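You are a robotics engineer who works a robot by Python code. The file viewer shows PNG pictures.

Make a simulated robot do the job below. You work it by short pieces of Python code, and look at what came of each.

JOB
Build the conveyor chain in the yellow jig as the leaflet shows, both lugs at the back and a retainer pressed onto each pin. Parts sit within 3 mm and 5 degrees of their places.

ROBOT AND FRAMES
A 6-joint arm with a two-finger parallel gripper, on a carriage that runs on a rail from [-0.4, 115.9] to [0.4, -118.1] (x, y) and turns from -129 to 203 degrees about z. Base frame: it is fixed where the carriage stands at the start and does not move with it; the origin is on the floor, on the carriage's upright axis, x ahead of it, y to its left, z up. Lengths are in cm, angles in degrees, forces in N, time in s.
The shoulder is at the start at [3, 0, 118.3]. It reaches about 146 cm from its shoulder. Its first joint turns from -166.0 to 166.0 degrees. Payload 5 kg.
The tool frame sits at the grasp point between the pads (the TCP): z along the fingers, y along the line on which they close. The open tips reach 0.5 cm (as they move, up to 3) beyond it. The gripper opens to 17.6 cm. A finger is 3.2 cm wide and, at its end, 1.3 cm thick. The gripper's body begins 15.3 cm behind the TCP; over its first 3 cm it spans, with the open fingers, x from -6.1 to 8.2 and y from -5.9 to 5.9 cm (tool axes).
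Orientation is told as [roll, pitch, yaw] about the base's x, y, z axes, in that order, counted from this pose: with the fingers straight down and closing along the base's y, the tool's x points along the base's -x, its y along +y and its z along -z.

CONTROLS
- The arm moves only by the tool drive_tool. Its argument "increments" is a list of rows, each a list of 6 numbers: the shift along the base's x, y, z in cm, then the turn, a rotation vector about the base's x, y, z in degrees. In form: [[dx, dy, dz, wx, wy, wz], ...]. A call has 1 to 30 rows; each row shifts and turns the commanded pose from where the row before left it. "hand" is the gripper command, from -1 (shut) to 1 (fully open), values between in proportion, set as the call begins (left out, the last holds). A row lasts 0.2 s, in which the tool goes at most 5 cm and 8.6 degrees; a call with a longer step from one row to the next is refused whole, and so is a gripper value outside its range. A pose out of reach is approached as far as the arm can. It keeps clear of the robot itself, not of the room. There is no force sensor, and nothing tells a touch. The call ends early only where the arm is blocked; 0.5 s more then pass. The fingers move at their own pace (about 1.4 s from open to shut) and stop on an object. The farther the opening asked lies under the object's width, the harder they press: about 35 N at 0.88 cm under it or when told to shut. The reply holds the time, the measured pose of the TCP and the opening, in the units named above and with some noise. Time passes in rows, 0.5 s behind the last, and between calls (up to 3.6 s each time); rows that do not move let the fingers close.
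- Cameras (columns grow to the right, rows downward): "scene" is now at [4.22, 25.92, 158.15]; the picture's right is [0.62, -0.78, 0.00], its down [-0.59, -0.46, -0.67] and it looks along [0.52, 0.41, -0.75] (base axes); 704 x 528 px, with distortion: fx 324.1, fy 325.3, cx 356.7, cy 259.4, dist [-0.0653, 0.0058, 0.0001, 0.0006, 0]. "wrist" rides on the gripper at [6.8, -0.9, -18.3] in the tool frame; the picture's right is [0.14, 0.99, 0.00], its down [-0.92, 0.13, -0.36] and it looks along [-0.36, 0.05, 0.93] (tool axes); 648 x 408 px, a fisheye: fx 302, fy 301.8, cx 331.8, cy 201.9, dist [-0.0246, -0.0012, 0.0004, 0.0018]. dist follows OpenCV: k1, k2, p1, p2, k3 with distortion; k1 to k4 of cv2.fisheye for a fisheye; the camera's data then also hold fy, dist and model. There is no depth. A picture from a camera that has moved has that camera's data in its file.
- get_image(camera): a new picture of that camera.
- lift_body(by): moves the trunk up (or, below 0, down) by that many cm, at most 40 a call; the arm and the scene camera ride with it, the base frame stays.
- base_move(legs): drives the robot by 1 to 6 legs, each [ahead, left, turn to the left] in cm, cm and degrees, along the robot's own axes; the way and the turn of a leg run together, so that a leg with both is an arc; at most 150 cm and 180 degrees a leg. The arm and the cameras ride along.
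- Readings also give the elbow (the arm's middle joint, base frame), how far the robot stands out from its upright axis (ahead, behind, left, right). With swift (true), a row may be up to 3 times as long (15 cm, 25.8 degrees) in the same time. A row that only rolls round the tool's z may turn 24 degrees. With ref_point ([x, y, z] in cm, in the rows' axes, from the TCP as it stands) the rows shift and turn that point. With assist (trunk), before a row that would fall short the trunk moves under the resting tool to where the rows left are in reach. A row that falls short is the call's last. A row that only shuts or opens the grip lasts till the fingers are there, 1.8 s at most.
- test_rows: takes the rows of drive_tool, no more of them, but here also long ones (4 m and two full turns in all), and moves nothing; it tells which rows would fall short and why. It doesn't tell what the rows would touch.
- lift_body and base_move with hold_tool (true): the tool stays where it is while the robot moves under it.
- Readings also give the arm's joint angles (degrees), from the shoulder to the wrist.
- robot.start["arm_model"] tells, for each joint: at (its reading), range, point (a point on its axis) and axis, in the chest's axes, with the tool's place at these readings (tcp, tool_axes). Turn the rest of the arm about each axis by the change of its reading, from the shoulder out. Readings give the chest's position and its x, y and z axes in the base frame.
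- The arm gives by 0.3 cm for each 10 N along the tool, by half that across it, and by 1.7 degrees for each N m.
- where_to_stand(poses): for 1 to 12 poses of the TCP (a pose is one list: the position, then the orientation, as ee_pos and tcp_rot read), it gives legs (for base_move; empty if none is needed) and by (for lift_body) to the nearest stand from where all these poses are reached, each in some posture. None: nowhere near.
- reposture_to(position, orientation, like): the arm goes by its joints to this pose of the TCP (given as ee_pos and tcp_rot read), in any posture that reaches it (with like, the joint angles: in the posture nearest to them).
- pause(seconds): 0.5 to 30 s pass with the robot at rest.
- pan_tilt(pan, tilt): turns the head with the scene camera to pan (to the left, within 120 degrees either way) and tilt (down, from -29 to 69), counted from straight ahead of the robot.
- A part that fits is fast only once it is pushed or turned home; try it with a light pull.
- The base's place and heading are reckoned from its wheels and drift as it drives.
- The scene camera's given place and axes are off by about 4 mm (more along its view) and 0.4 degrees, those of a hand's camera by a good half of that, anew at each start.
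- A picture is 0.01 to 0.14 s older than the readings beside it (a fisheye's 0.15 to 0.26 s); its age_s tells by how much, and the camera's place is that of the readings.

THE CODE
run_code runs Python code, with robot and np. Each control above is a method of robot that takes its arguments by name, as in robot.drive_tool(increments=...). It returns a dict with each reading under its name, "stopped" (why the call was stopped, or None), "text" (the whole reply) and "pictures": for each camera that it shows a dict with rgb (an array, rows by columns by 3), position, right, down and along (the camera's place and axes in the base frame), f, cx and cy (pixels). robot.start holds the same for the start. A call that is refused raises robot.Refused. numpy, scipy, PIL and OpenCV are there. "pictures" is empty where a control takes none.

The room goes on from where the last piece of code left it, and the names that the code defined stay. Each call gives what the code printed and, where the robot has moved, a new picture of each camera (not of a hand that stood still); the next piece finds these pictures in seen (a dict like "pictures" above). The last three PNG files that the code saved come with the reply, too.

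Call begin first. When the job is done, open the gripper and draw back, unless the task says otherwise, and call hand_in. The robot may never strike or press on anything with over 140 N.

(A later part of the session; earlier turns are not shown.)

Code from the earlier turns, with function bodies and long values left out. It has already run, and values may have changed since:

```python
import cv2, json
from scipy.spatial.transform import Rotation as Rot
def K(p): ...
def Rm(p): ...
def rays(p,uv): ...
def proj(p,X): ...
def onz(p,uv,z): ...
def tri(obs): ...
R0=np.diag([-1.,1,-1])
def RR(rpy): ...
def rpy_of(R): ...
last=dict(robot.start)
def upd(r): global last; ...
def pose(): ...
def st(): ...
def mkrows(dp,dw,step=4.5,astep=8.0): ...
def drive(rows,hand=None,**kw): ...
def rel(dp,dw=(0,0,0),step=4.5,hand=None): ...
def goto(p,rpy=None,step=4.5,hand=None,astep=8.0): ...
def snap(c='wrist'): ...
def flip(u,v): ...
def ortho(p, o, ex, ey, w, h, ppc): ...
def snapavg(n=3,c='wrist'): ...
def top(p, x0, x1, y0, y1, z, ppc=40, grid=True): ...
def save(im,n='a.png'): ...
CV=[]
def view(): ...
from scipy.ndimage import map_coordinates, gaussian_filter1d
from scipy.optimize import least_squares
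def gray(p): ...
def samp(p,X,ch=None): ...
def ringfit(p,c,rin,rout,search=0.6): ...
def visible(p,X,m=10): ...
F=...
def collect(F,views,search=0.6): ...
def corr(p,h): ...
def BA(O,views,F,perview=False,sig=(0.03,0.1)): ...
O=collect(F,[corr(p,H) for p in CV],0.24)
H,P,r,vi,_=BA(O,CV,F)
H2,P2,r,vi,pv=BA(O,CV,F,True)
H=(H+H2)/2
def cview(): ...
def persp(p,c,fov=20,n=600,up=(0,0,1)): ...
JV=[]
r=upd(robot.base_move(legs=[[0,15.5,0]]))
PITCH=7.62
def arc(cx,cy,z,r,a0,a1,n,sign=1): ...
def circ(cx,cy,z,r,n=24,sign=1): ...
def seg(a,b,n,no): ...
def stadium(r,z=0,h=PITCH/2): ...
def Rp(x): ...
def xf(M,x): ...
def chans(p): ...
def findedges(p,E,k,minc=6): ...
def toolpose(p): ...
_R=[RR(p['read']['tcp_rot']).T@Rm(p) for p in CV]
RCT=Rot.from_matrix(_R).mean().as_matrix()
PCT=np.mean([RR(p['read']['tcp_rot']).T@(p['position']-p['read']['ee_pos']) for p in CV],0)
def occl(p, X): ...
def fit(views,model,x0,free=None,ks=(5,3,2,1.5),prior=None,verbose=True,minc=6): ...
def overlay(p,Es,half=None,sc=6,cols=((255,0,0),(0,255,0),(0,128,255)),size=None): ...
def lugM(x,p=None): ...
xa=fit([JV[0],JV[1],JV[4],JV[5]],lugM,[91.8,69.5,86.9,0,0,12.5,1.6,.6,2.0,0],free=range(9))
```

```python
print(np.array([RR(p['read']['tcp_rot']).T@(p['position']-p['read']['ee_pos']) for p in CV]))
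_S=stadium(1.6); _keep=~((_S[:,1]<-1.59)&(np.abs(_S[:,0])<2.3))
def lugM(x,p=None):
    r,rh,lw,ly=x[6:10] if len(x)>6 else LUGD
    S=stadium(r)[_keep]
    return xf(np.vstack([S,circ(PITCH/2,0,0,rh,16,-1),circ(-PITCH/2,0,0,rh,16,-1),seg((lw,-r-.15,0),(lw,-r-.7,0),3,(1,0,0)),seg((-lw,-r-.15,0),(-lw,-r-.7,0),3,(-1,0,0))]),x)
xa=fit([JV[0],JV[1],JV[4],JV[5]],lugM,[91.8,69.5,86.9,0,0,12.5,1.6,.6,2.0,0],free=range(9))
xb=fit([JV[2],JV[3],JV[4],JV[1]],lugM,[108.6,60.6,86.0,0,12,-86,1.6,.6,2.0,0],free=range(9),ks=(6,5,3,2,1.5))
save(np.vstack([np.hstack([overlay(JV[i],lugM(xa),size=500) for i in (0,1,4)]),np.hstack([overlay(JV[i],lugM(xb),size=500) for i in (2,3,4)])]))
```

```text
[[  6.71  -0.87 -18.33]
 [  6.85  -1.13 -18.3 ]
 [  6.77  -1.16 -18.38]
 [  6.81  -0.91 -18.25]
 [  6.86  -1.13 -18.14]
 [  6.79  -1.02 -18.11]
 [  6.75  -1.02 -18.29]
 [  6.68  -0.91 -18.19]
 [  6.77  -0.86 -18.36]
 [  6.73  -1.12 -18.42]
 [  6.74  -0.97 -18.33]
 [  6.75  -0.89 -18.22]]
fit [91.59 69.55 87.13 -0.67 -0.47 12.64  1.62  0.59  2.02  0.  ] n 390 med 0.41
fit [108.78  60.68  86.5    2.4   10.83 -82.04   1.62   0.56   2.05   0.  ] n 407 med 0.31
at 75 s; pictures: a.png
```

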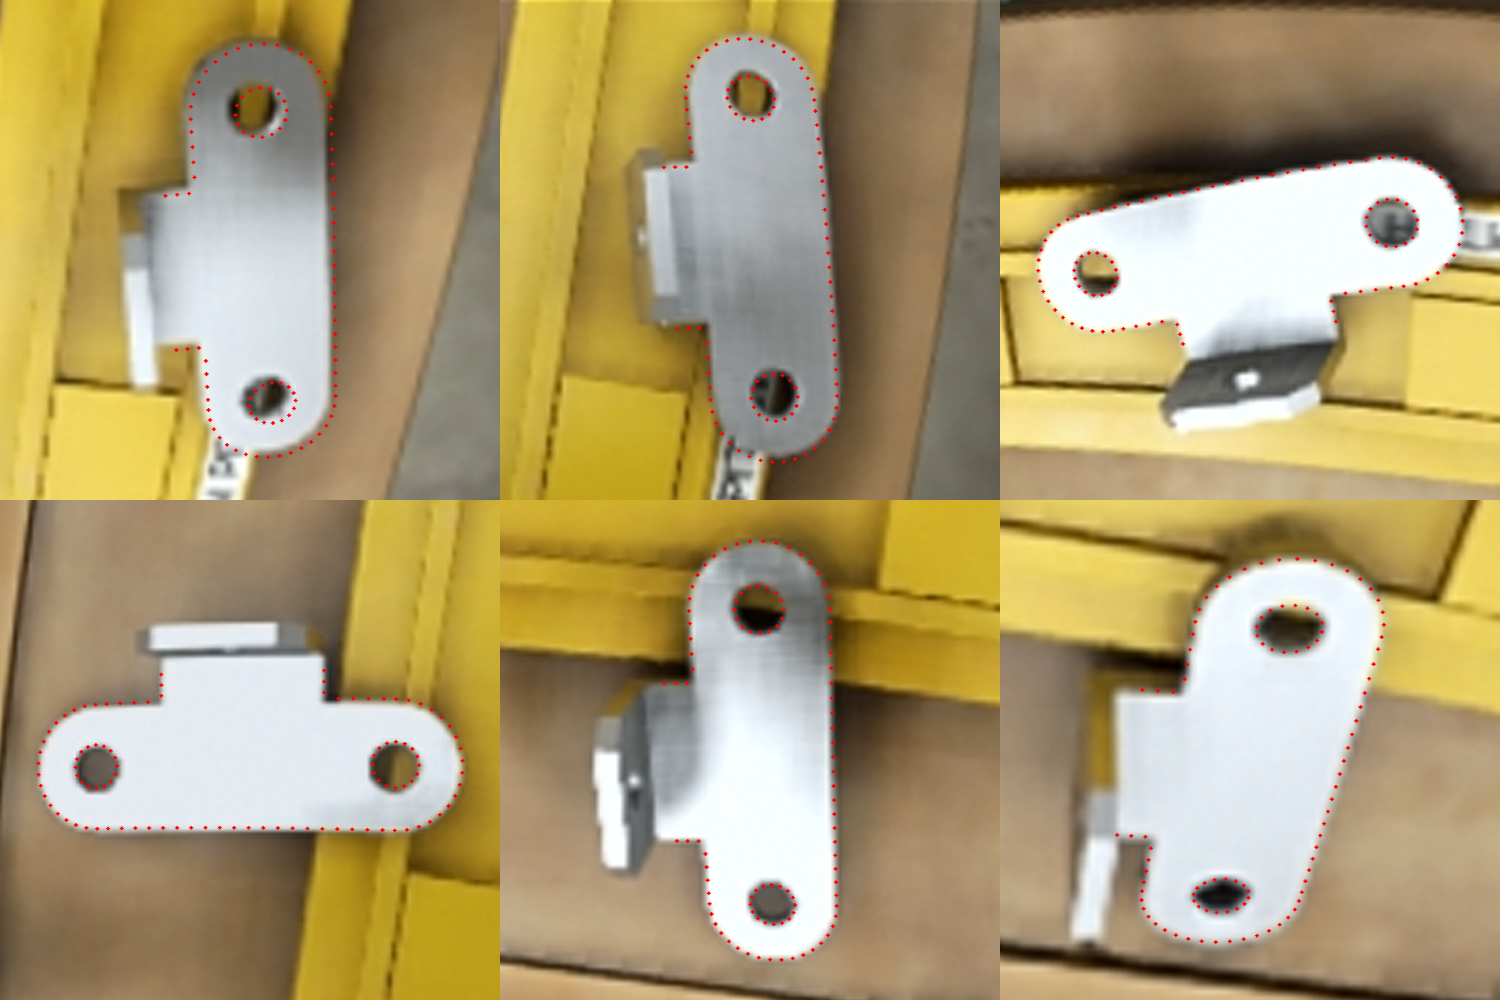

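```python
LUGD=(1.6,0.59,2.02,0)
goto([88,66,99],[0,0,0])
TV=[];cum=np.zeros(3);log=[]
for d in [(0,0,0),(0,0,-3),(-5,0,0),(-5,0,0),(0,-3,0),(0,3,0),(5,0,0),(5,0,0),(10,0,0),(10,0,0),(0,0,2),(0,0,-2),(0.1,0,0),(0.1,0,0),(-0.1,0,0),(-0.1,0,0),(0,0.1,0),(0,0.1,0),(0,-0.2,0)]:
    rel(d); cum+=d; p=cview(); TV.append(p); t,R=toolpose(p)
    print(d,'| read',np.array(last['ee_pos'])-cum,last['tcp_rot'],'| cam',t-cum,rpy_of(R), last['chest position'])
```

```text
(0, 0, 0) | read [88.05 65.95 99.05] [0.1, 0.1, 0.3] | cam [88.13 65.93 98.83] [-0.01 -0.03  0.2 ] [-0.29, 65.93, 118.08]
(0, 0, -3) | read [88.11 66.11 99.06] [0.1, 0.3, 0.2] | cam [88.08 66.14 98.99] [0.08 0.2  0.24] [-0.33, 65.94, 118.09]
(-5, 0, 0) | read [88.11 65.99 98.98] [0.1, -0.4, 0.4] | cam [88.22 65.97 98.93] [ 0.11 -0.38  0.21] [-0.27, 65.93, 118.08]
(-5, 0, 0) | read [88.07 66.09 98.9 ] [-0.1, -0.3, 0.4] | cam [88.04 65.99 98.89] [ 0.11 -0.31  0.12] [-0.27, 65.94, 118.08]
(0, -3, 0) | read [88.24 65.89 98.94] [0.4, 0.0, 0.1] | cam [88.19 66.04 99.1 ] [0.44 0.   0.23] [-0.24, 66.02, 118.04]
(0, 3, 0) | read [88.17 65.88 99.  ] [-0.3, 0.1, 0.2] | cam [88.23 65.81 99.03] [-0.24  0.09  0.13] [-0.24, 65.98, 118.04]
(5, 0, 0) | read [88.07 65.91 98.96] [0.1, 0.5, 0.2] | cam [88.13 65.98 98.99] [0.13 0.47 0.22] [-0.26, 66.0, 118.04]
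(5, 0, 0) | read [88.13 65.99 99.16] [0.1, 0.4, 0.2] | cam [88.1  66.01 99.09] [0.04 0.43 0.17] [-0.27, 66.01, 118.04]
(10, 0, 0) | read [88.08 66.19 98.83] [0.1, 0.7, 0.3] | cam [88.1  66.12 99.  ] [0.13 0.75 0.22] [-0.25, 66.01, 118.04]
(10, 0, 0) | read [87.96 65.88 98.9 ] [0.1, 0.6, 0.3] | cam [87.97 66.12 98.89] [0.14 0.63 0.17] [-0.27, 66.0, 118.04]
(0, 0, 2) | read [88.07 66.   98.82] [0.0, 0.1, 0.2] | cam [88.13 66.04 98.86] [0.11 0.06 0.24] [-0.22, 66.0, 118.04]
(0, 0, -2) | read [88.05 66.07 98.94] [0.0, 0.1, 0.2] | cam [88.25 66.06 99.02] [ 0.13 -0.01  0.17] [-0.26, 66.0, 118.05]
(0.1, 0, 0) | read [88.07 65.98 98.91] [0.0, 0.1, 0.2] | cam [88.26 65.91 98.94] [0.03 0.11 0.12] [-0.23, 66.0, 118.04]
(0.1, 0, 0) | read [87.97 65.98 98.92] [0.0, 0.1, 0.2] | cam [88.16 65.91 98.95] [0.03 0.08 0.12] [-0.23, 66.0, 118.04]
(-0.1, 0, 0) | read [88.07 65.98 98.93] [0.0, 0.1, 0.2] | cam [88.26 65.91 98.96] [0.03 0.07 0.12] [-0.24, 66.0, 118.04]
(-0.1, 0, 0) | read [88.2  66.03 98.99] [0.0, 0.0, 0.2] | cam [88.08 65.99 98.96] [ 0.02 -0.03  0.22] [-0.25, 66.0, 118.04]
(0, 0.1, 0) | read [88.1  65.91 99.04] [0.0, 0.1, 0.2] | cam [88.12 66.07 98.89] [0.08 0.   0.25] [-0.25, 66.01, 118.04]
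(0, 0.1, 0) | read [88.06 66.06 98.92] [-0.1, 0.1, 0.2] | cam [88.17 66.05 98.98] [0.11 0.05 0.16] [-0.24, 66.0, 118.04]
(0, -0.2, 0) | read [88.04 66.14 99.07] [0.0, 0.1, 0.2] | cam [88.1  66.17 98.93] [0.11 0.01 0.21] [-0.24, 66.01, 118.04]
at 89 s; pictures: scene, wrist
```

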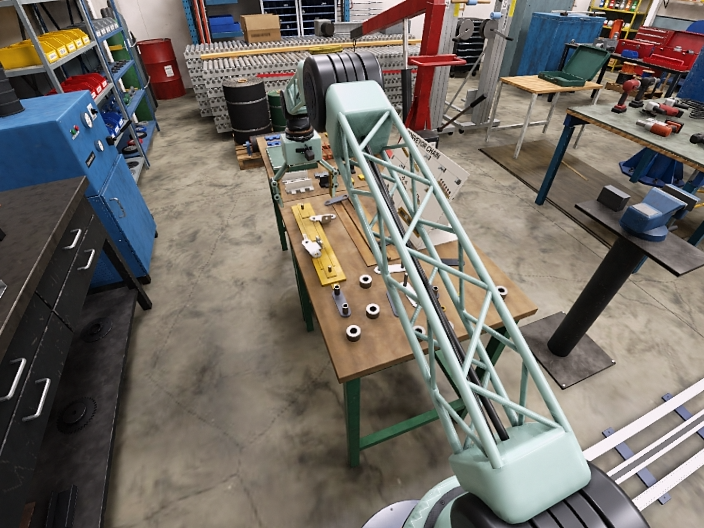

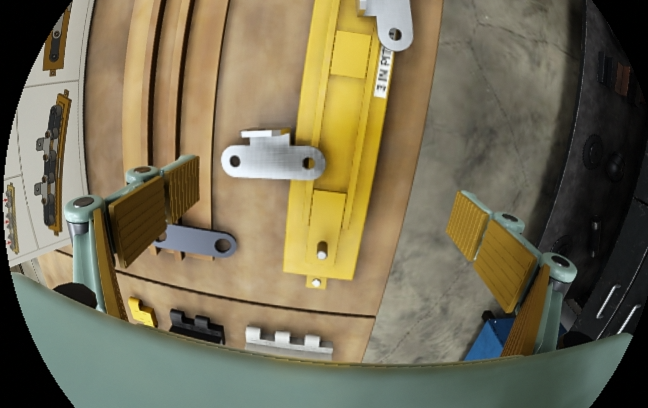

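```python
ds=np.array([(0,0,0),(0,0,-3),(-5,0,0),(-5,0,0),(0,-3,0),(0,3,0),(5,0,0),(5,0,0),(10,0,0),(10,0,0),(0,0,2),(0,0,-2),(0.1,0,0),(0.1,0,0),(-0.1,0,0),(-0.1,0,0),(0,0.1,0),(0,0.1,0),(0,-0.2,0)],float)
cums=np.cumsum(ds,0)
c0=np.mean([(toolpose(p)[0]+p['read']['ee_pos'])/2-c for p,c in zip(TV,cums)],0); print(c0)
def withtool(p,t,R,h=None):
    q=dict(p); Rc=R@RCT; q['position']=t+R@PCT; q['right'],q['down'],q['along']=Rc.T
    q['raw']={k:q[k] for k in ['position','right','down','along']}
    return corr(q,H if h is None else h)
def meanR(*Rs): return Rot.from_matrix(Rs).mean().as_matrix()
out=[]
for i,(p,c) in enumerate(zip(TV,cums)):
    t,R=toolpose(p); Rf=meanR(R,RR(p['read']['tcp_rot']))
    x0=xa[:6] if i<9 else xb[:6]
    a=fit([p],lugM,x0,free=[0,1,5],verbose=False)
    b=fit([withtool(p,c0+c,Rf)],lugM,x0,free=[0,1,5],verbose=False)
    print(ds[i],'cam',a[[0,1,5]],'cmd',b[[0,1,5]])
```

```text
[88.11 66.01 98.96]
[0. 0. 0.] cam [91.57 69.32 12.65] cmd [91.58 69.44 12.68]
[ 0.  0. -3.] cam [91.46 69.62 12.63] cmd [91.48 69.48 12.61]
[-5.  0.  0.] cam [91.42 69.41 12.48] cmd [91.32 69.47 12.59]
[-5.  0.  0.] cam [91.16 69.44 12.54] cmd [91.27 69.48 12.67]
[ 0. -3.  0.] cam [91.67 69.56 12.55] cmd [91.51 69.47 12.4 ]
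[0. 3. 0.] cam [91.5  69.35 12.47] cmd [91.34 69.54 12.49]
[5. 0. 0.] cam [91.6  69.42 12.53] cmd [91.57 69.44 12.5 ]
[5. 0. 0.] cam [91.54 69.48 12.72] cmd [91.51 69.46 12.71]
[10.  0.  0.] cam [91.79 69.53 12.64] cmd [91.81 69.41 12.64]
[10.  0.  0.] cam [109.03  60.68 -82.  ] cmd [109.2   60.55 -81.92]
[0. 0. 2.] cam [108.84  60.62 -81.95] cmd [108.84  60.56 -81.98]
[ 0.  0. -2.] cam [108.97  60.64 -81.94] cmd [108.82  60.58 -81.9 ]
[0.1 0.  0. ] cam [108.96  60.51 -81.98] cmd [108.83  60.6  -81.94]
[0.1 0.  0. ] cam [108.91  60.54 -82.1 ] cmd [108.87  60.63 -82.06]
[-0.1  0.   0. ] cam [108.91  60.53 -82.16] cmd [108.76  60.63 -82.12]
[-0.1  0.   0. ] cam [108.68  60.61 -81.98] cmd [108.71  60.62 -82.  ]
[0.  0.1 0. ] cam [108.77  60.76 -81.96] cmd [108.77  60.69 -81.99]
[0.  0.1 0. ] cam [108.86  60.71 -82.08] cmd [108.8   60.65 -82.04]
[ 0.  -0.2  0. ] cam [108.8   60.65 -82.04] cmd [108.82  60.47 -82.04]
at 89 s; pictures: none, as the robot has not moved
```

```python
CP=c0+cums[-1]; CR=RR([0.08,0.1,0.2])
def drive(rows,hand=None,**kw):
    global CP,CR
    for i in range(0,len(rows),30):
        a=dict(increments=rows[i:i+30],**kw)
        if hand is not None: a['hand']=float(hand)
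        r=upd(robot.drive_tool(**a))
        for w_ in rows[i:i+30]:
            CP=CP+np.array(w_[:3]); CR=Rot.from_rotvec(w_[3:],degrees=True).as_matrix()@CR
        if r.get('stopped'):
            print(r['text']); CP,CR=pose(); raise RuntimeError('stopped')
    return r
def goR(p,R=None,step=4.5,hand=None,astep=8.0):
    dw=np.zeros(3) if R is None else Rot.from_matrix(R@CR.T).as_rotvec(degrees=True)
    return drive(mkrows(np.array(p,float)-CP,dw,step,astep),hand)
def goto(p,rpy=None,step=4.5,hand=None,astep=8.0): return goR(p,None if rpy is None else RR(rpy),step,hand,astep)
def hw(w): return float(np.clip(w/17.6*2-1,-1,1))
def grip(w): return drive([[0]*6],hand=hw(w))
def st(): print('t',last['time_s'],'cmd',CP,rpy_of(CR),'| err',np.array(last['ee_pos'])-CP,Rot.from_matrix(RR(last['tcp_rot'])@CR.T).as_rotvec(degrees=True),'grip',last['grip_width'],'J',last['joint angles'])
def look(wait=0.5,wc=0.4):
    if wait: upd(robot.pause(seconds=wait))
    p=view(); t,R=toolpose(p); tm=(t+last['ee_pos'])/2
    if np.linalg.norm(tm-CP)>0.35: wc=0
    q=withtool(p,(1-wc)*tm+wc*CP,meanR(R,RR(last['tcp_rot']))); q['cmd']=(CP.copy(),CR.copy()); q['tm']=tm
    return q
goto([88,64,104],[0,0,0]); goto([61,24,100],[0,0,0],hand=hw(3.4)); goto([61,24,89.0]); st()
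T=[]
for i in range(9):
    p=look(); T.append(p); print(np.round(CP[2],2),np.round(p['tm']-CP,2),last['tcp_rot'],last['grip_width'])
    if p['tm'][2]-CP[2]>0.25: break
    rel([0,0,-0.2])
```

```text
t 94.4 cmd [61. 24. 89.] [0. 0. 0.] | err [ 0.12 -0.07  0.24] [-0.2 -0.2  0.1] grip 3.43 J [35.6, 42.5, 0.0, 111.8, 0.0, 25.5, -35.6]
89.0 [ 0.08 -0.07  0.15] [-0.2, -0.2, 0.1] 3.43
88.8 [ 0.07 -0.01  0.14] [-0.2, -0.2, 0.1] 3.43
88.6 [0.07 0.02 0.05] [-0.2, -0.2, 0.1] 3.43
88.4 [ 0.03 -0.12  0.05] [-0.2, -0.2, 0.1] 3.43
88.2 [0.1  0.02 0.13] [-0.2, -0.2, 0.1] 3.43
88.0 [ 0.03 -0.01  0.1 ] [-0.2, -0.2, 0.1] 3.43
87.8 [ 0.07 -0.01  0.13] [-0.2, -0.1, 0.1] 3.43
87.6 [ 0.07 -0.01  0.32] [-0.2, -0.1, 0.1] 3.43
at 102 s; pictures: scene, wrist
```

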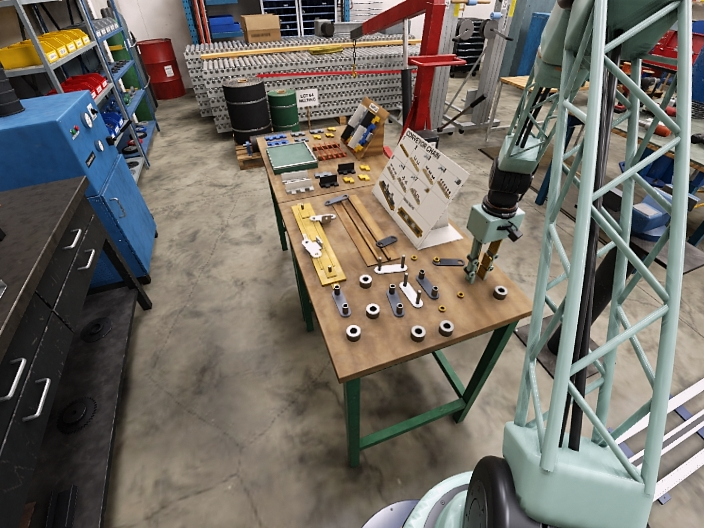

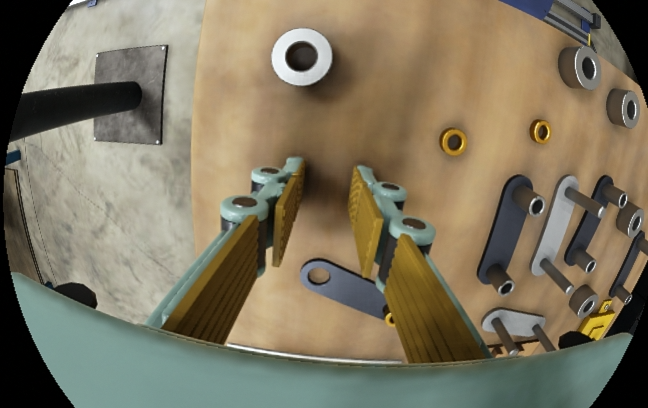

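```python
for n in P: F[n]=((P[n]+P2[n])/2,)+F[n][1:]
def locate(p,names,FF=None):
    FF=FF or F
    ob=[]
    for n in names:
        c,ri,ro=FF[n]; cc,r_,sd,sc=ringfit(p,c,ri,ro,0.42); ob.append(proj(p,cc)[0])
    X=np.array([FF[n][0] for n in names]); ob=np.array(ob)
    def f(h): return np.r_[(proj(shift(p,h),X)-ob).ravel(),h[3:]/0.1*0.15]
    s_=least_squares(f,np.zeros(6)); return s_.x,np.std(s_.fun)
def shift(p,h):
    q=dict(p); R=Rot.from_rotvec(h[3:6],degrees=True).as_matrix(); t=toolpose(p)[0]
    q['position']=t+R@(p['position']-t)+h[:3]
    for k in ['right','down','along']: q[k]=R@p[k]
    q['raw']={k:(R@v if k!='position' else t+R@(v-t)+h[:3]) for k,v in p['raw'].items()}
    return q
NM=['ro1','ret1','ret2','b1a','b1b']
for i in range(2):
    rel([0,0,-0.15]); T.append(look())
rel([0,0,2])
for p in T:
    h,sd=locate(p,NM); print(p['cmd'][0][2].round(2),toolpose(p)[0]+h[:3]-p['cmd'][0],h[3:],round(sd,2),p['read']['grip_width'],p['tm']-p['cmd'][0])
```

```text
89.0 [-0.03 -0.02  0.13] [ 0.01 -0.08 -0.04] 0.07 3.43 [ 0.08 -0.07  0.15]
88.8 [-0.03 -0.02  0.07] [ 0.02 -0.08 -0.06] 0.1 3.43 [ 0.07 -0.01  0.14]
88.6 [-0.03 -0.02  0.07] [ 0.03 -0.07 -0.03] 0.08 3.43 [0.07 0.02 0.05]
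88.4 [-0.02 -0.02  0.04] [ 0.05 -0.07 -0.04] 0.1 3.43 [ 0.03 -0.12  0.05]
88.2 [-0.02 -0.03  0.03] [ 0.02 -0.11  0.03] 0.1 3.43 [0.1  0.02 0.13]
88.0 [-0.02 -0.02  0.02] [ 0.02 -0.08 -0.02] 0.08 3.43 [ 0.03 -0.01  0.1 ]
87.8 [-0.02 -0.02  0.1 ] [ 0.07 -0.11 -0.01] 0.11 3.43 [ 0.07 -0.01  0.13]
87.6 [-0.02 -0.02  0.3 ] [ 0.08 -0.09 -0.  ] 0.12 3.43 [ 0.07 -0.01  0.32]
87.45 [-0.02 -0.03  0.44] [ 0.06 -0.1  -0.01] 0.11 3.43 [ 0.07 -0.02  0.47]
87.3 [-0.01 -0.03  0.59] [ 0.05 -0.08 -0.  ] 0.09 3.43 [ 0.07 -0.01  0.61]
at 104 s; pictures: scene, wrist
```

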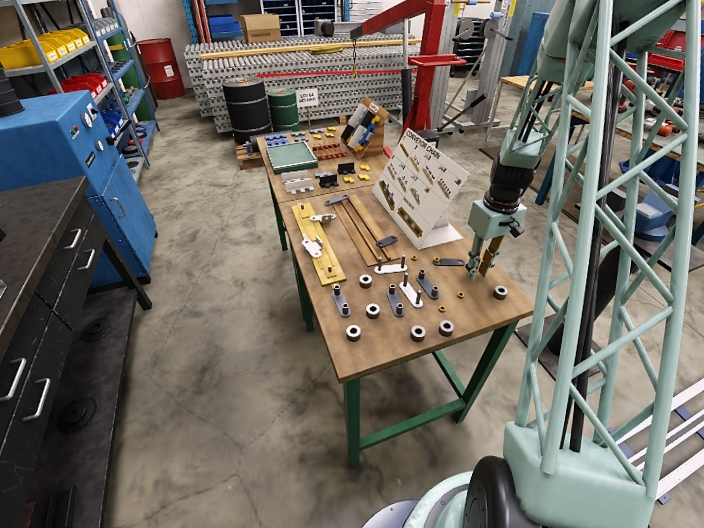

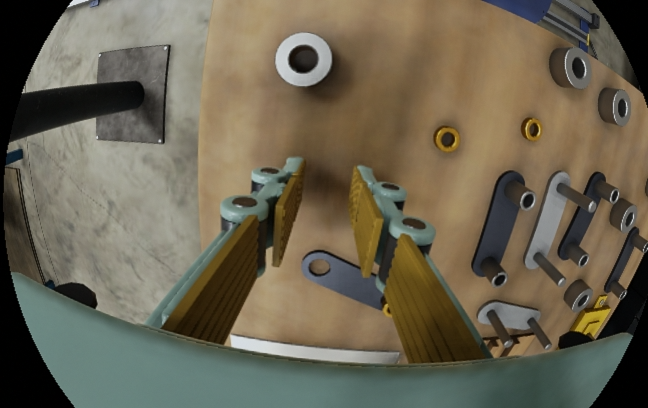

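```python
TIP={3.43:87.90}
for w_,z in [(1.8,87.6),(5.0,87.6),(7,87.55),(9.5,87.3)]:
    goto([61,24,89],hand=hw(w_)); grip(w_); goto([61,24,z],step=0.5); p=look()
    h,sd=locate(p,['ro1','ret1','ret2','b1a'] if w_<6 else ['ro1','ret1','ret2','ro5','ro6']); zz=(toolpose(p)[0]+h[:3]); print(last['grip_width'],z,zz,sd,p['tm']); TIP[last['grip_width']]=zz[2]
    goto([61,24,89])
goto([61,24,96],hand=hw(8))
```

```text
1.85 87.6 [60.99 23.98 87.78] 0.053605484047247486 [61.07 23.95 87.84]
5.03 87.6 [60.96 23.98 87.9 ] 0.0345336050612841 [61.01 24.   88.  ]
7.06 87.55 [60.94 23.98 87.85] 0.08260233708516701 [60.97 23.92 87.94]
9.53 87.3 [60.98 23.96 87.61] 0.07350077903283571 [61.08 23.96 87.64]
at 117 s; pictures: scene, wrist
```

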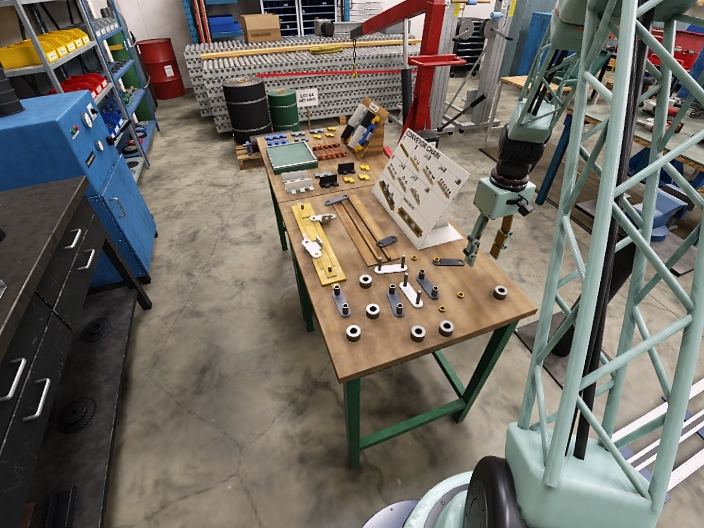

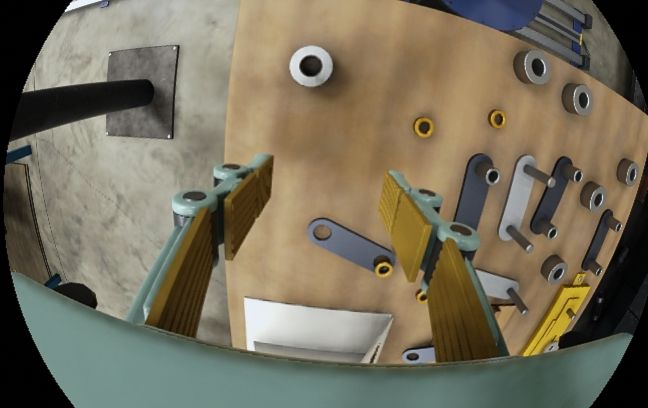

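```python
ZT=84.92
def tip(w): return 3.0-0.0145*(w-4.8)**2
CV2=[]
for i,p in enumerate(CV):
    q=withtool(p,*toolpose(p)); names=[o[0] for o in O if o[1]==i]
    def f(h): return np.r_[(proj(shift(q,h),[F[n][0] for n in names])-[o[2] for o in O if o[1]==i]).ravel(),h[3:]/0.1*0.15]
    CV2.append(shift(q,least_squares(f,np.zeros(6),loss='soft_l1',f_scale=0.3).x))
def campart(x,p): return (p['position']-x[:3])@Rp(x)
def cylsil(cx,cy,z0,z1,r,c,n=5):
    d=np.array([c[0]-cx,c[1]-cy]); D=max(np.linalg.norm(d),r*1.01); a=np.arctan2(d[1],d[0]); b=np.arccos(r/D); out=[]
    for s_ in (1,-1):
        e=np.array([np.cos(a+s_*b),np.sin(a+s_*b),0]); q=np.array([cx,cy,0])+r*e
        out.append(seg(q+[0,0,z0],q+[0,0,z1],n,e))
    E=np.vstack(out)
    if D<3: E[:,6]=np.nan
    return E
def hide(E,c,cyls):
    # mark points hidden behind upright cylinders (cx,cy,z0,z1,r)
    for cx,cy,z0,z1,r in cyls:
        for z in np.linspace(z0,z1,12):
            t=(z-E[:,2])/(c[2]-E[:,2]); Q=E[:,:2]+t[:,None]*(c[:2]-E[:,:2])
            E[(t>0)&(np.hypot(Q[:,0]-cx,Q[:,1]-cy)<r+0.1),6]=np.nan
    return E
h2=PITCH/2
def pinM(x,p):
    r,rp,hp,rt=x[6:10] if len(x)>6 else PIND
    c=campart(x,p); S=hide(stadium(r),c,[(s_*h2,0,0,hp,rp) for s_ in (1,-1)])
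    return xf(np.vstack([S]+[circ(s_*h2,0,hp,rt,14) for s_ in (1,-1)]+[cylsil(s_*h2,0,0.5,hp-0.7,rp,c) for s_ in (1,-1)]),x)
def bushM(x,p):
    r,rb,hb,ri=x[6:10] if len(x)>6 else BUSHD
    c=campart(x,p); S=hide(stadium(r),c,[(s_*h2,0,0,hb,rb) for s_ in (1,-1)])
    return xf(np.vstack([S]+[circ(s_*h2,0,hb,ri,20,-1) for s_ in (1,-1)]+[circ(s_*h2,0,hb,rb,20) for s_ in (1,-1)]),x)
def plateM(x,p=None):
    r,rh=x[6:8] if len(x)>6 else PLD
    return xf(np.vstack([stadium(r),circ(h2,0,0,rh,20,-1),circ(-h2,0,0,rh,20,-1)]),x)
xp1=fit(CV2,pinM,[61.8,46,85.4,0,0,2,1.6,.5,4.0,.4],free=[0,1,2,5,6,7,8,9])
xp2=fit(CV2,pinM,[74,47.2,85.4,0,0,78,1.6,.5,4.0,.4],free=[0,1,2,5,6,7,8,9])
xb1=fit(CV2,bushM,[63.25,40.08,85.4,0,0,1.8,1.6,.85,2.75,.58],free=[0,1,2,5,6,7,8,9],ks=(3,2,1.5))
xb2=fit(CV2,bushM,[60.9,52.08,85.4,0,0,-8.8,1.6,.85,2.75,.58],free=[0,1,2,5,6,7,8,9],ks=(3,2,1.5))
xi1=fit(CV2,plateM,[70.4,28,85.4,0,0,66,1.6,.95],free=[0,1,2,5,6,7])
save(np.vstack([np.hstack([overlay(CV2[i],M(x,CV2[i]),size=400) for i in (0,2,5,7)]) for M,x in [(pinM,xp1),(pinM,xp2),(bushM,xb1)]]))
```

```text
fit [62.11 46.36 85.34  0.    0.    2.27  1.62  0.52  5.07  0.42] n 1328 med 0.18
fit [74.3  47.38 85.35  0.    0.   77.61  1.63  0.5   3.08  0.54] n 1217 med 0.13
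fit [63.25 40.08 85.34  0.    0.    1.74  1.59  0.85  2.85  0.57] n 1715 med 0.14
fit [60.91 52.12 85.11  0.    0.   -8.73  1.63  0.86  2.96  0.57] n 1681 med 0.23
fit [70.46 27.78 85.3   0.    0.   68.12  1.59  0.96] n 1000 med 0.14
at 117 s; pictures: a.png
```

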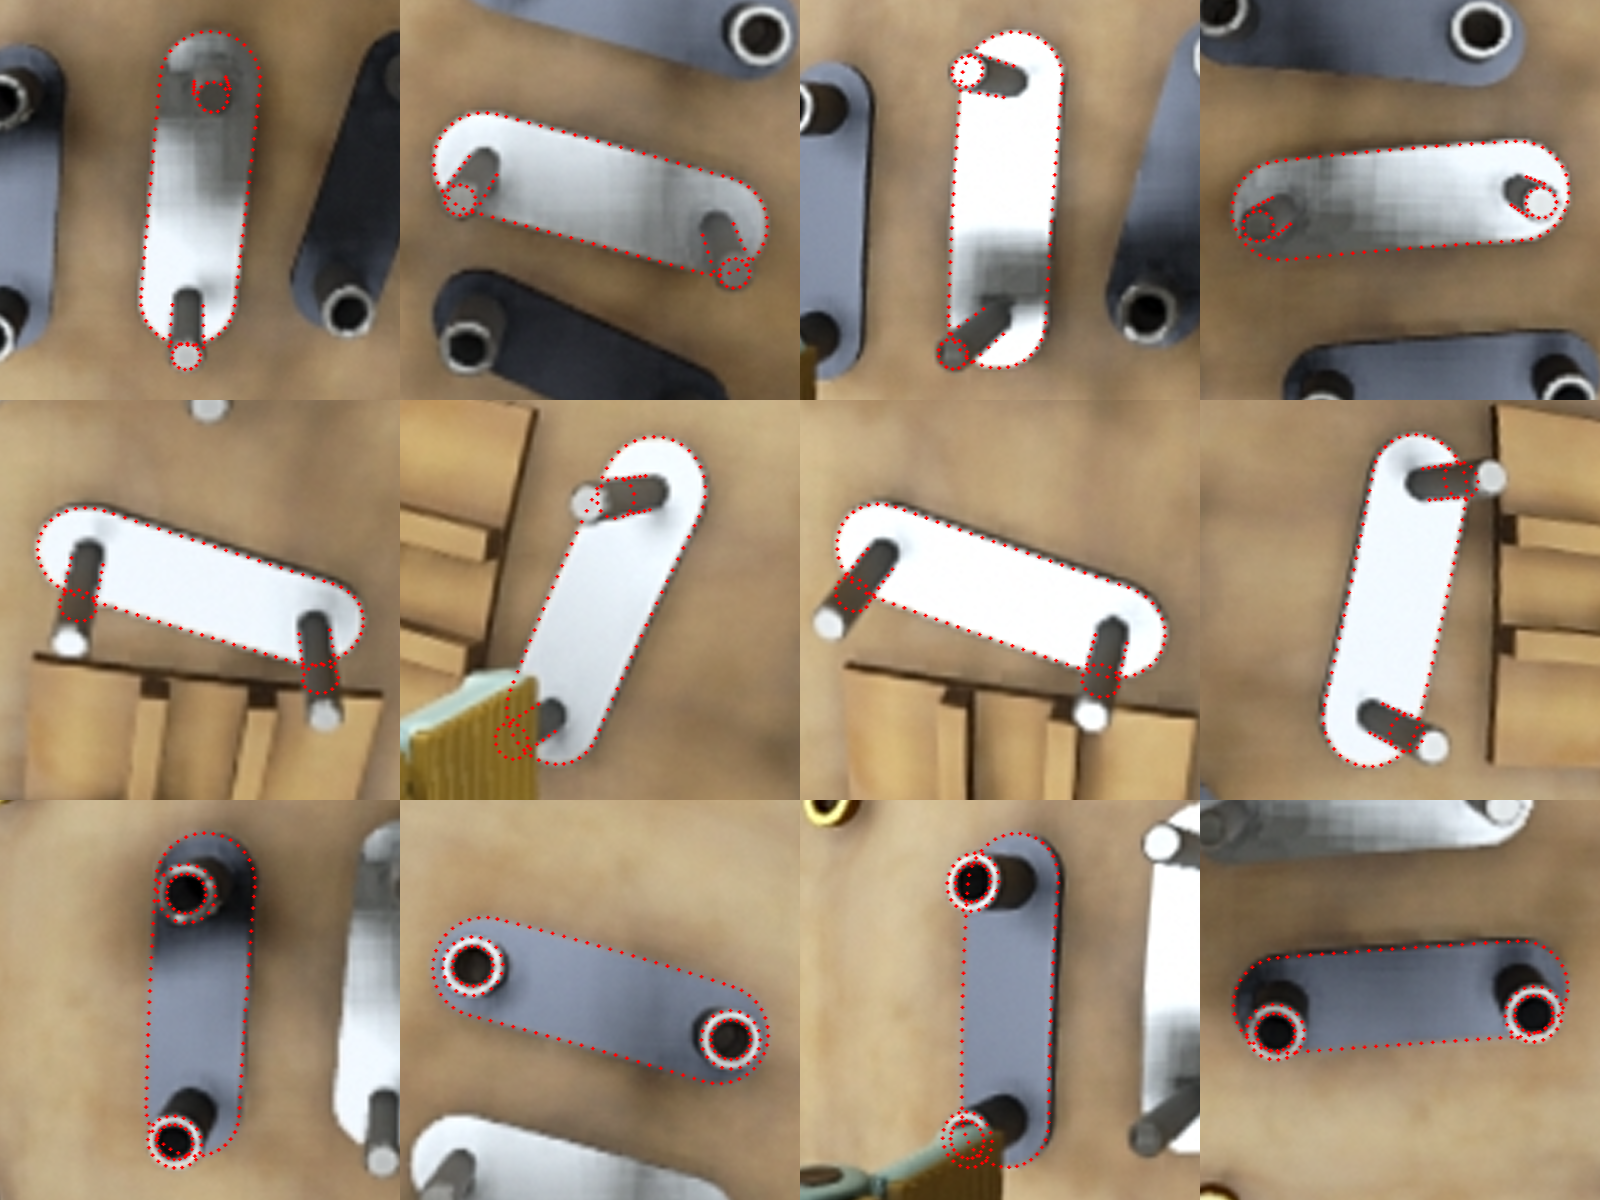

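```python
PIND=(1.61,.5,5.07,.42); BUSHD=(1.6,.85,2.82,.575); PLD=(1.6,.955)
def lugM(x,p=None):
    r,rh,lw,y0,y1,hl,tw=x[6:13] if len(x)>6 else LUGD
    S=np.vstack([stadium(r)[_keep],circ(h2,0,0,rh,16,-1),circ(-h2,0,0,rh,16,-1),seg((lw,-r-.15,0),(lw,-r-.7,0),3,(1,0,0)),seg((-lw,-r-.15,0),(-lw,-r-.7,0),3,(-1,0,0))])
    if p is not None:
        c=campart(x,p); t=(-(y0+y1)/2-S[:,1])/(c[1]-S[:,1]); Q=S[:,:3]+t[:,None]*(c-S[:,:3])
        S[(t>0)&(t<1)&(np.abs(Q[:,0])<lw+.2)&(Q[:,2]<hl+.3),6]=np.nan
    L=np.vstack([seg((-tw+.2,-y0,hl),(tw-.2,-y0,hl),8,(0,1,0)),seg((-tw+.2,-y1,hl),(tw-.2,-y1,hl),8,(0,-1,0)),seg((tw,-y0-.15,hl),(tw,-y1+.15,hl),2,(1,0,0)),seg((-tw,-y0-.15,hl),(-tw,-y1+.15,hl),2,(-1,0,0))])
    return xf(np.vstack([S,L]),x)
goto([80,50,102],[0,0,0]); goto([91.6,66.6,96],[0,0,12.6]); LV=[look()]
goto([91.6,66.6,96],[0,0,-60]); LV.append(look())
goto([93,66.6,96],[0,0,80]); LV.append(look())
goto([92.2,66.7,95],[0,0,12.6]); LV.append(look())
xa=fit(LV,lugM,list(xa[:6])+[1.6,.59,2.02,2.75,3.2,2.8,1.5],ks=(4,3,2,1.5,1.5))
save(np.hstack([overlay(p,lugM(xa,p),size=400) for p in LV]))
```

```text
fit [91.5  69.51 86.8   1.72  0.06 12.55  1.64  0.54  2.05  2.69  3.23  3.11  1.41] n 455 med 0.23
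at 132 s; pictures: scene, wrist, a.png
```

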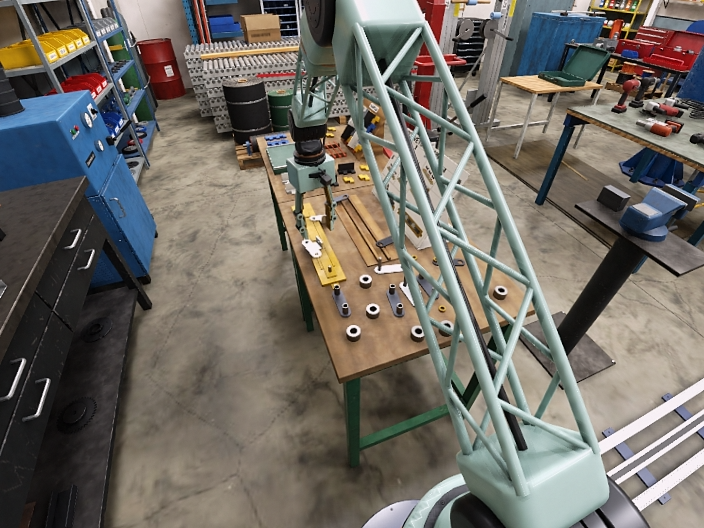

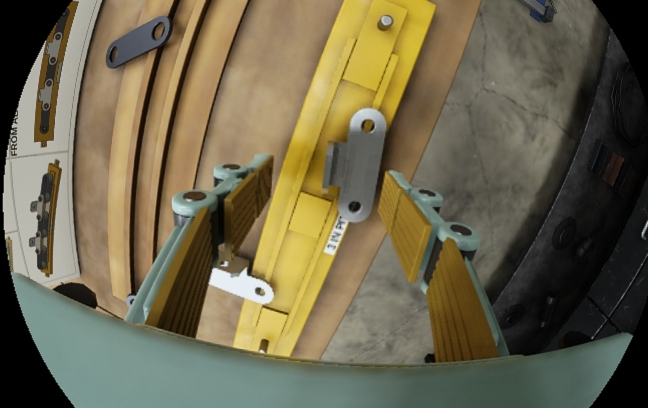

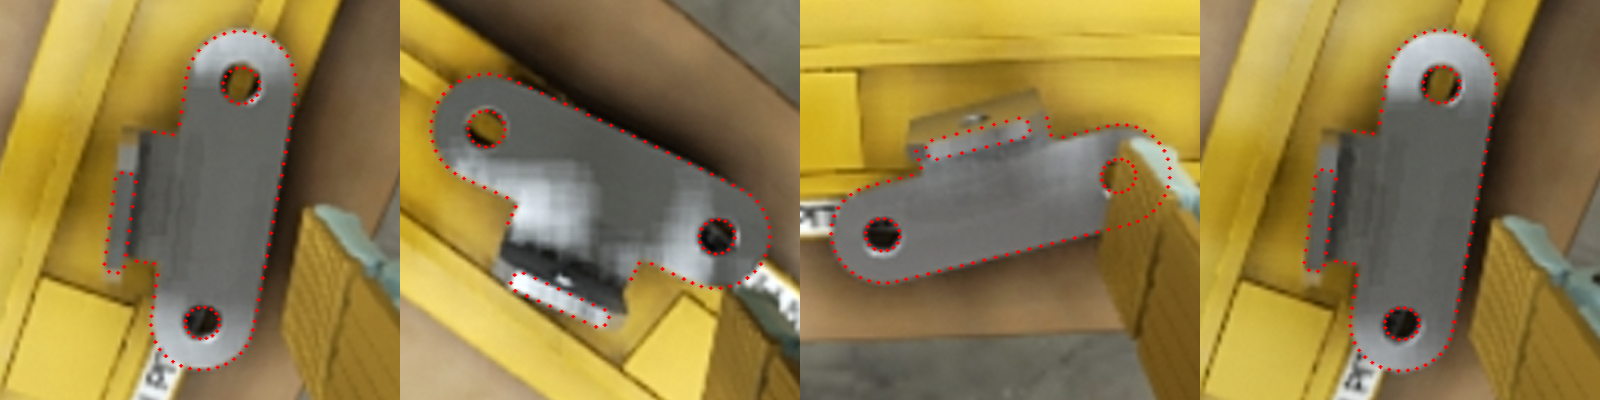

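```python
LUGD=(1.61,.58,2.03,2.72,3.2,3.0,1.42)
def occl(p,X):
    if 'read' not in p: return np.zeros(len(X),bool)
    t,R=toolpose(p); w=p['read']['grip_width']; Xt=(X-t)@R; c=(p['position']-t)@R
    s_=np.linspace(0.3,0.995,90)[None,:,None]; Q=c+(Xt[:,None]-c)*s_
    ay=np.abs(Q[...,1])-w/2; dz=tip(w)-Q[...,2]
    th=np.where(dz<2.5,1.55,np.where(dz<6,2.5,3.5)); lo=np.where(dz<4,-0.15,-0.15+(dz-4)*0.06)
    hit=(np.abs(Q[...,0])<np.where(dz<2.5,1.8,2.15))&(ay>lo)&(ay<th)&(dz>-0.15)&(dz<10)
    uv=proj(p,X); palm=uv[:,1]>355-0.00055*(uv[:,0]-400)**2
    return hit.any(1)|palm
xa=fit(LV,lugM,[91.55,69.5,86.95,0,0,12.55],free=[0,1,2,5],ks=(3,2,1.5))
g=xa[:3]+Rp(xa)@[0,-2.96,0.8+2.75]
goto(g+[0,0,4],[0,0,xa[5]],hand=hw(2.6)); grip(2.6); goto(g,step=1.5); p0=look()
grip(0); p1=look(); st()
rel([0,0,4],step=1.5); p2=look(); st()
def crop(p,sc=3,box=(230,120,430,300)): return cv2.resize(p['rgb'][box[1]:box[3],box[0]:box[2]],None,fx=sc,fy=sc,interpolation=cv2.INTER_CUBIC)
save(np.hstack([crop(p,2.6,(250,100,450,300)) for p in (p0,p1,p2)]))
```

```text
fit [91.48 69.5  86.93  0.    0.   12.55] n 442 med 0.35
t 135.7 cmd [92.13 66.61 90.48] [ 0.    0.   12.55] | err [ 0.1  -0.06  0.07] [-0.41  0.01 -0.15] grip 0.49 J [-0.6, 51.7, 0.0, 84.7, -0.4, 43.5, -11.6]
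t 137.3 cmd [92.13 66.61 94.48] [ 0.    0.   12.55] | err [ 0.19  0.01 -0.15] [-0.41  0.01 -0.15] grip 0.49 J [-0.7, 49.4, 0.0, 84.2, -0.4, 46.3, -11.5]
at 137 s; pictures: scene, wrist, a.png
```

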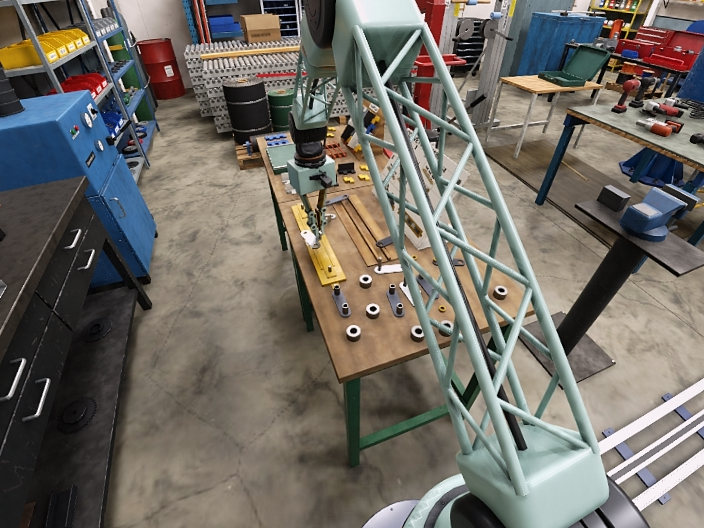

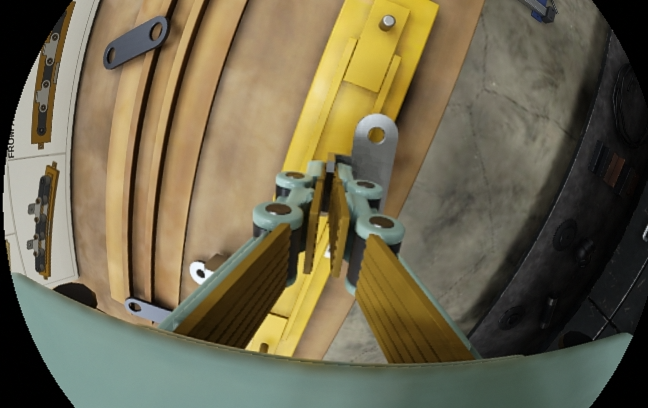

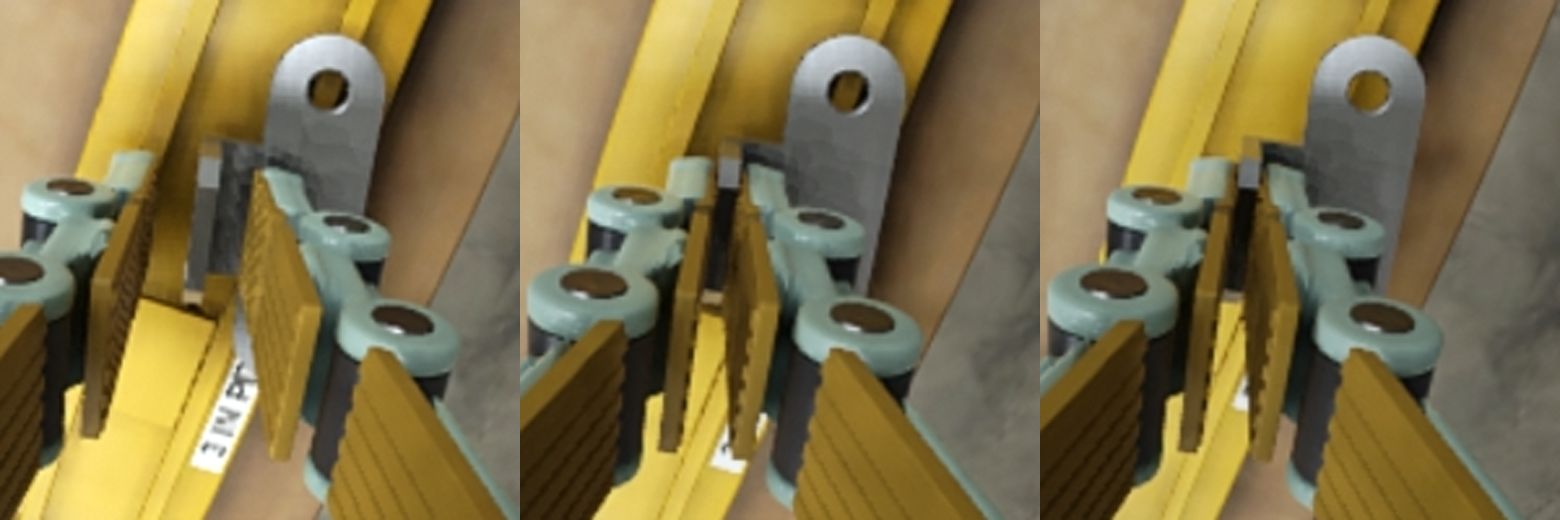

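```python
goto([85,62,99],[0,0,0]); goto([61.5,30,99]); goto([61.5,16.8,96]); goto([61.5,16.8,89.5],step=2)
def descend(z,dz=0.15,thr=0.25,pr=True):
    out=[]
    while CP[2]>z+1e-6:
        rel([0,0,max(-dz,z-CP[2])]); p=look(0); out.append(p)
        e=p['tm']-CP
        if pr: print(np.round(CP[2],2),np.round(e,2),np.round(Rot.from_matrix(toolpose(p)[1]@CR.T).as_rotvec(degrees=True),2),last['grip_width'])
        if e[2]>thr: break
    return out
o=descend(88.6,thr=0.2)
```

```text
89.35 [ 0.14 -0.03  0.01] [-0.04 -0.11 -0.32] 0.49
89.2 [ 0.23 -0.06  0.13] [ 0.05 -0.04 -0.17] 0.49
89.05 [ 0.17  0.03 -0.04] [ 0.08 -0.04 -0.2 ] 0.49
88.9 [ 0.11 -0.07  0.12] [-0.01 -0.08 -0.17] 0.49
88.75 [ 0.11 -0.08  0.23] [ 0.06 -0.05 -0.17] 0.49
at 146 s; pictures: scene, wrist
```

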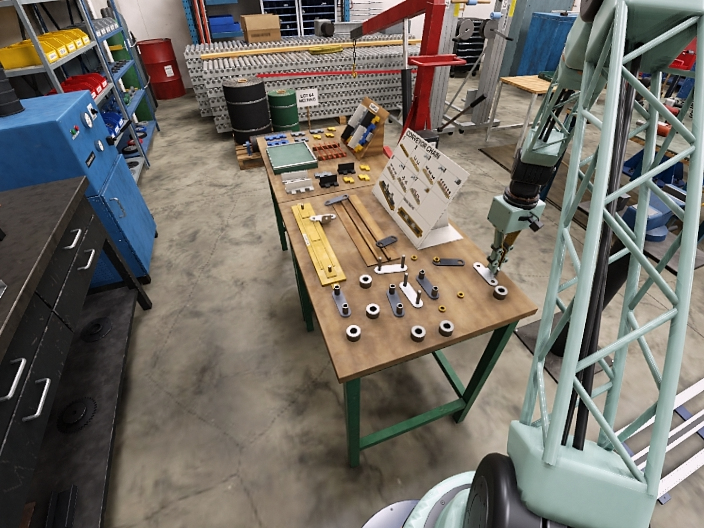

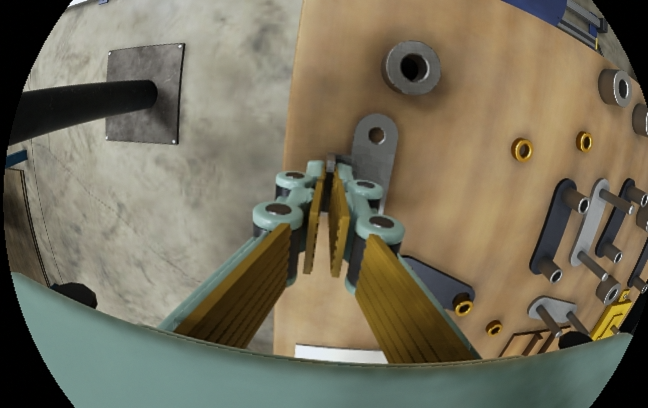

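```python
rel([0,0,0.12]); grip(2.6); rel([0,0,6],step=3); goto([64,30,100],hand=hw(8))
goto([90,62,100],[0,0,-40]); goto([104,60,98],[0,0,0]); LB=[look()]
goto([107,60,97],[0,0,-82]); LB.append(look())
Rb=Rp(xb); g=xb[:3]+Rb@[0,-2.96,0.8+2.75]
goR(g+Rb@[0,0,4],Rb@R0); LB.append(look()); st()
xb_=fit(LB+[JV[2],JV[3]],lugM,xb[:6],ks=(4,3,2,1.5))
save(np.hstack([overlay(p,lugM(xb_,p),size=500) for p in LB]))
```

```text
t 159.2 cmd [105.73  58.85  93.79] [  2.4   10.83 -82.04] | err [ 0.08 -0.09  0.14] [-0.47  0.23  0.3 ] grip 7.93 J [7.2, 62.4, 0.0, 54.8, 11.8, 64.0, 69.4]
fit [108.77  60.67  86.4    3.67  10.49 -82.1 ] n 590 med 0.32
at 159 s; pictures: scene, wrist, a.png
```

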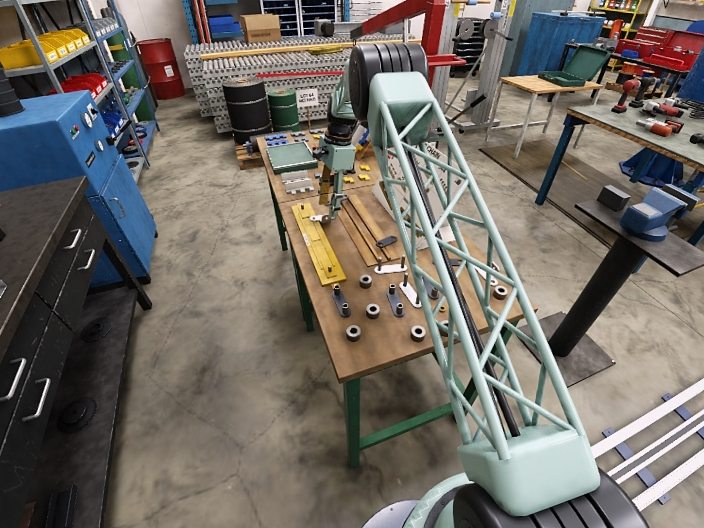

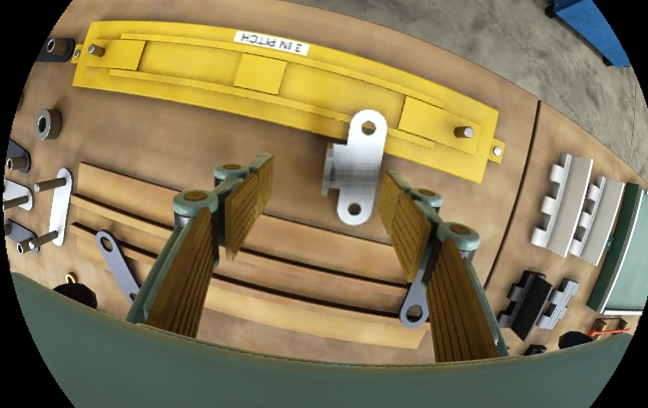

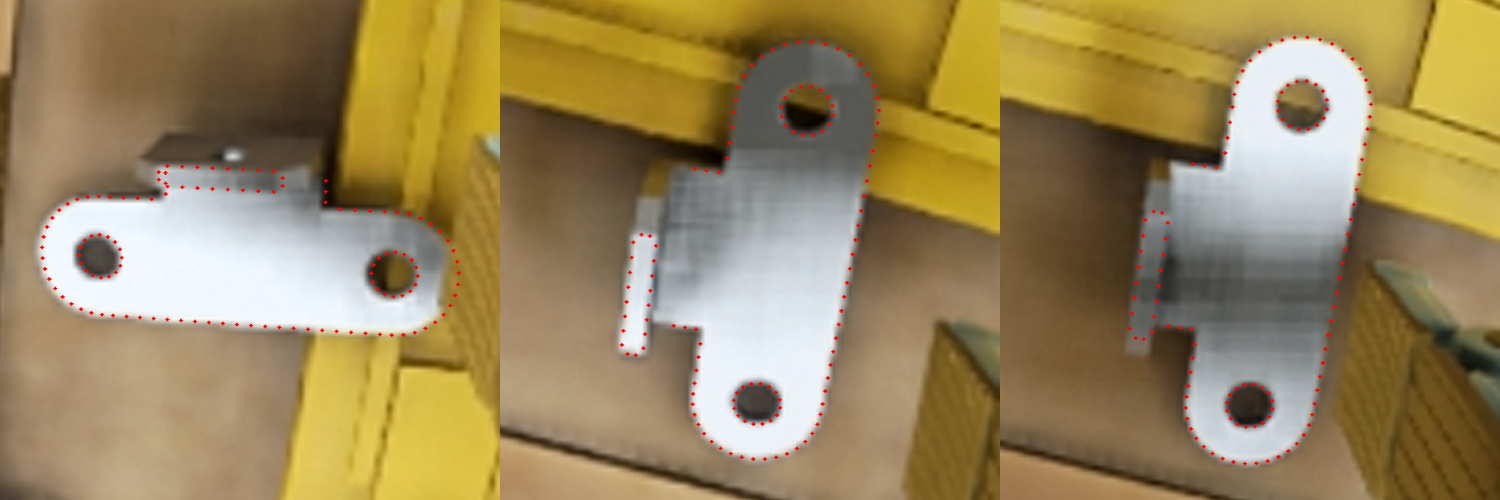

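```python
xb_[3]=3.0; Rb=Rp(xb_); g=xb_[:3]+Rb@[0,-2.96,0.8+2.75]
goR(g+Rb@[0,0,4],Rb@R0,hand=hw(2.6)); grip(2.6); goR(g,step=1.5); p0=look()
grip(0); p1=look(); st()
rel([0,0,4],step=1.5); p2=look(); st()
save(np.hstack([crop(p,2.6,(250,100,450,300)) for p in (p0,p1,p2)]))
```

```text
t 163.1 cmd [105.74  59.62  89.73] [  3.    10.49 -82.1 ] | err [ 0.01 -0.02  0.01] [-0.1   0.09 -0.09] grip 0.5 J [6.9, 63.8, 0.0, 57.0, 12.6, 59.7, 69.0]
t 164.7 cmd [105.74  59.62  93.73] [  3.    10.49 -82.1 ] | err [ 0.13 -0.02  0.  ] [-0.23  0.27 -0.15] grip 0.5 J [6.9, 61.8, 0.0, 56.4, 12.2, 62.3, 69.7]
at 165 s; pictures: scene, wrist, a.png
```

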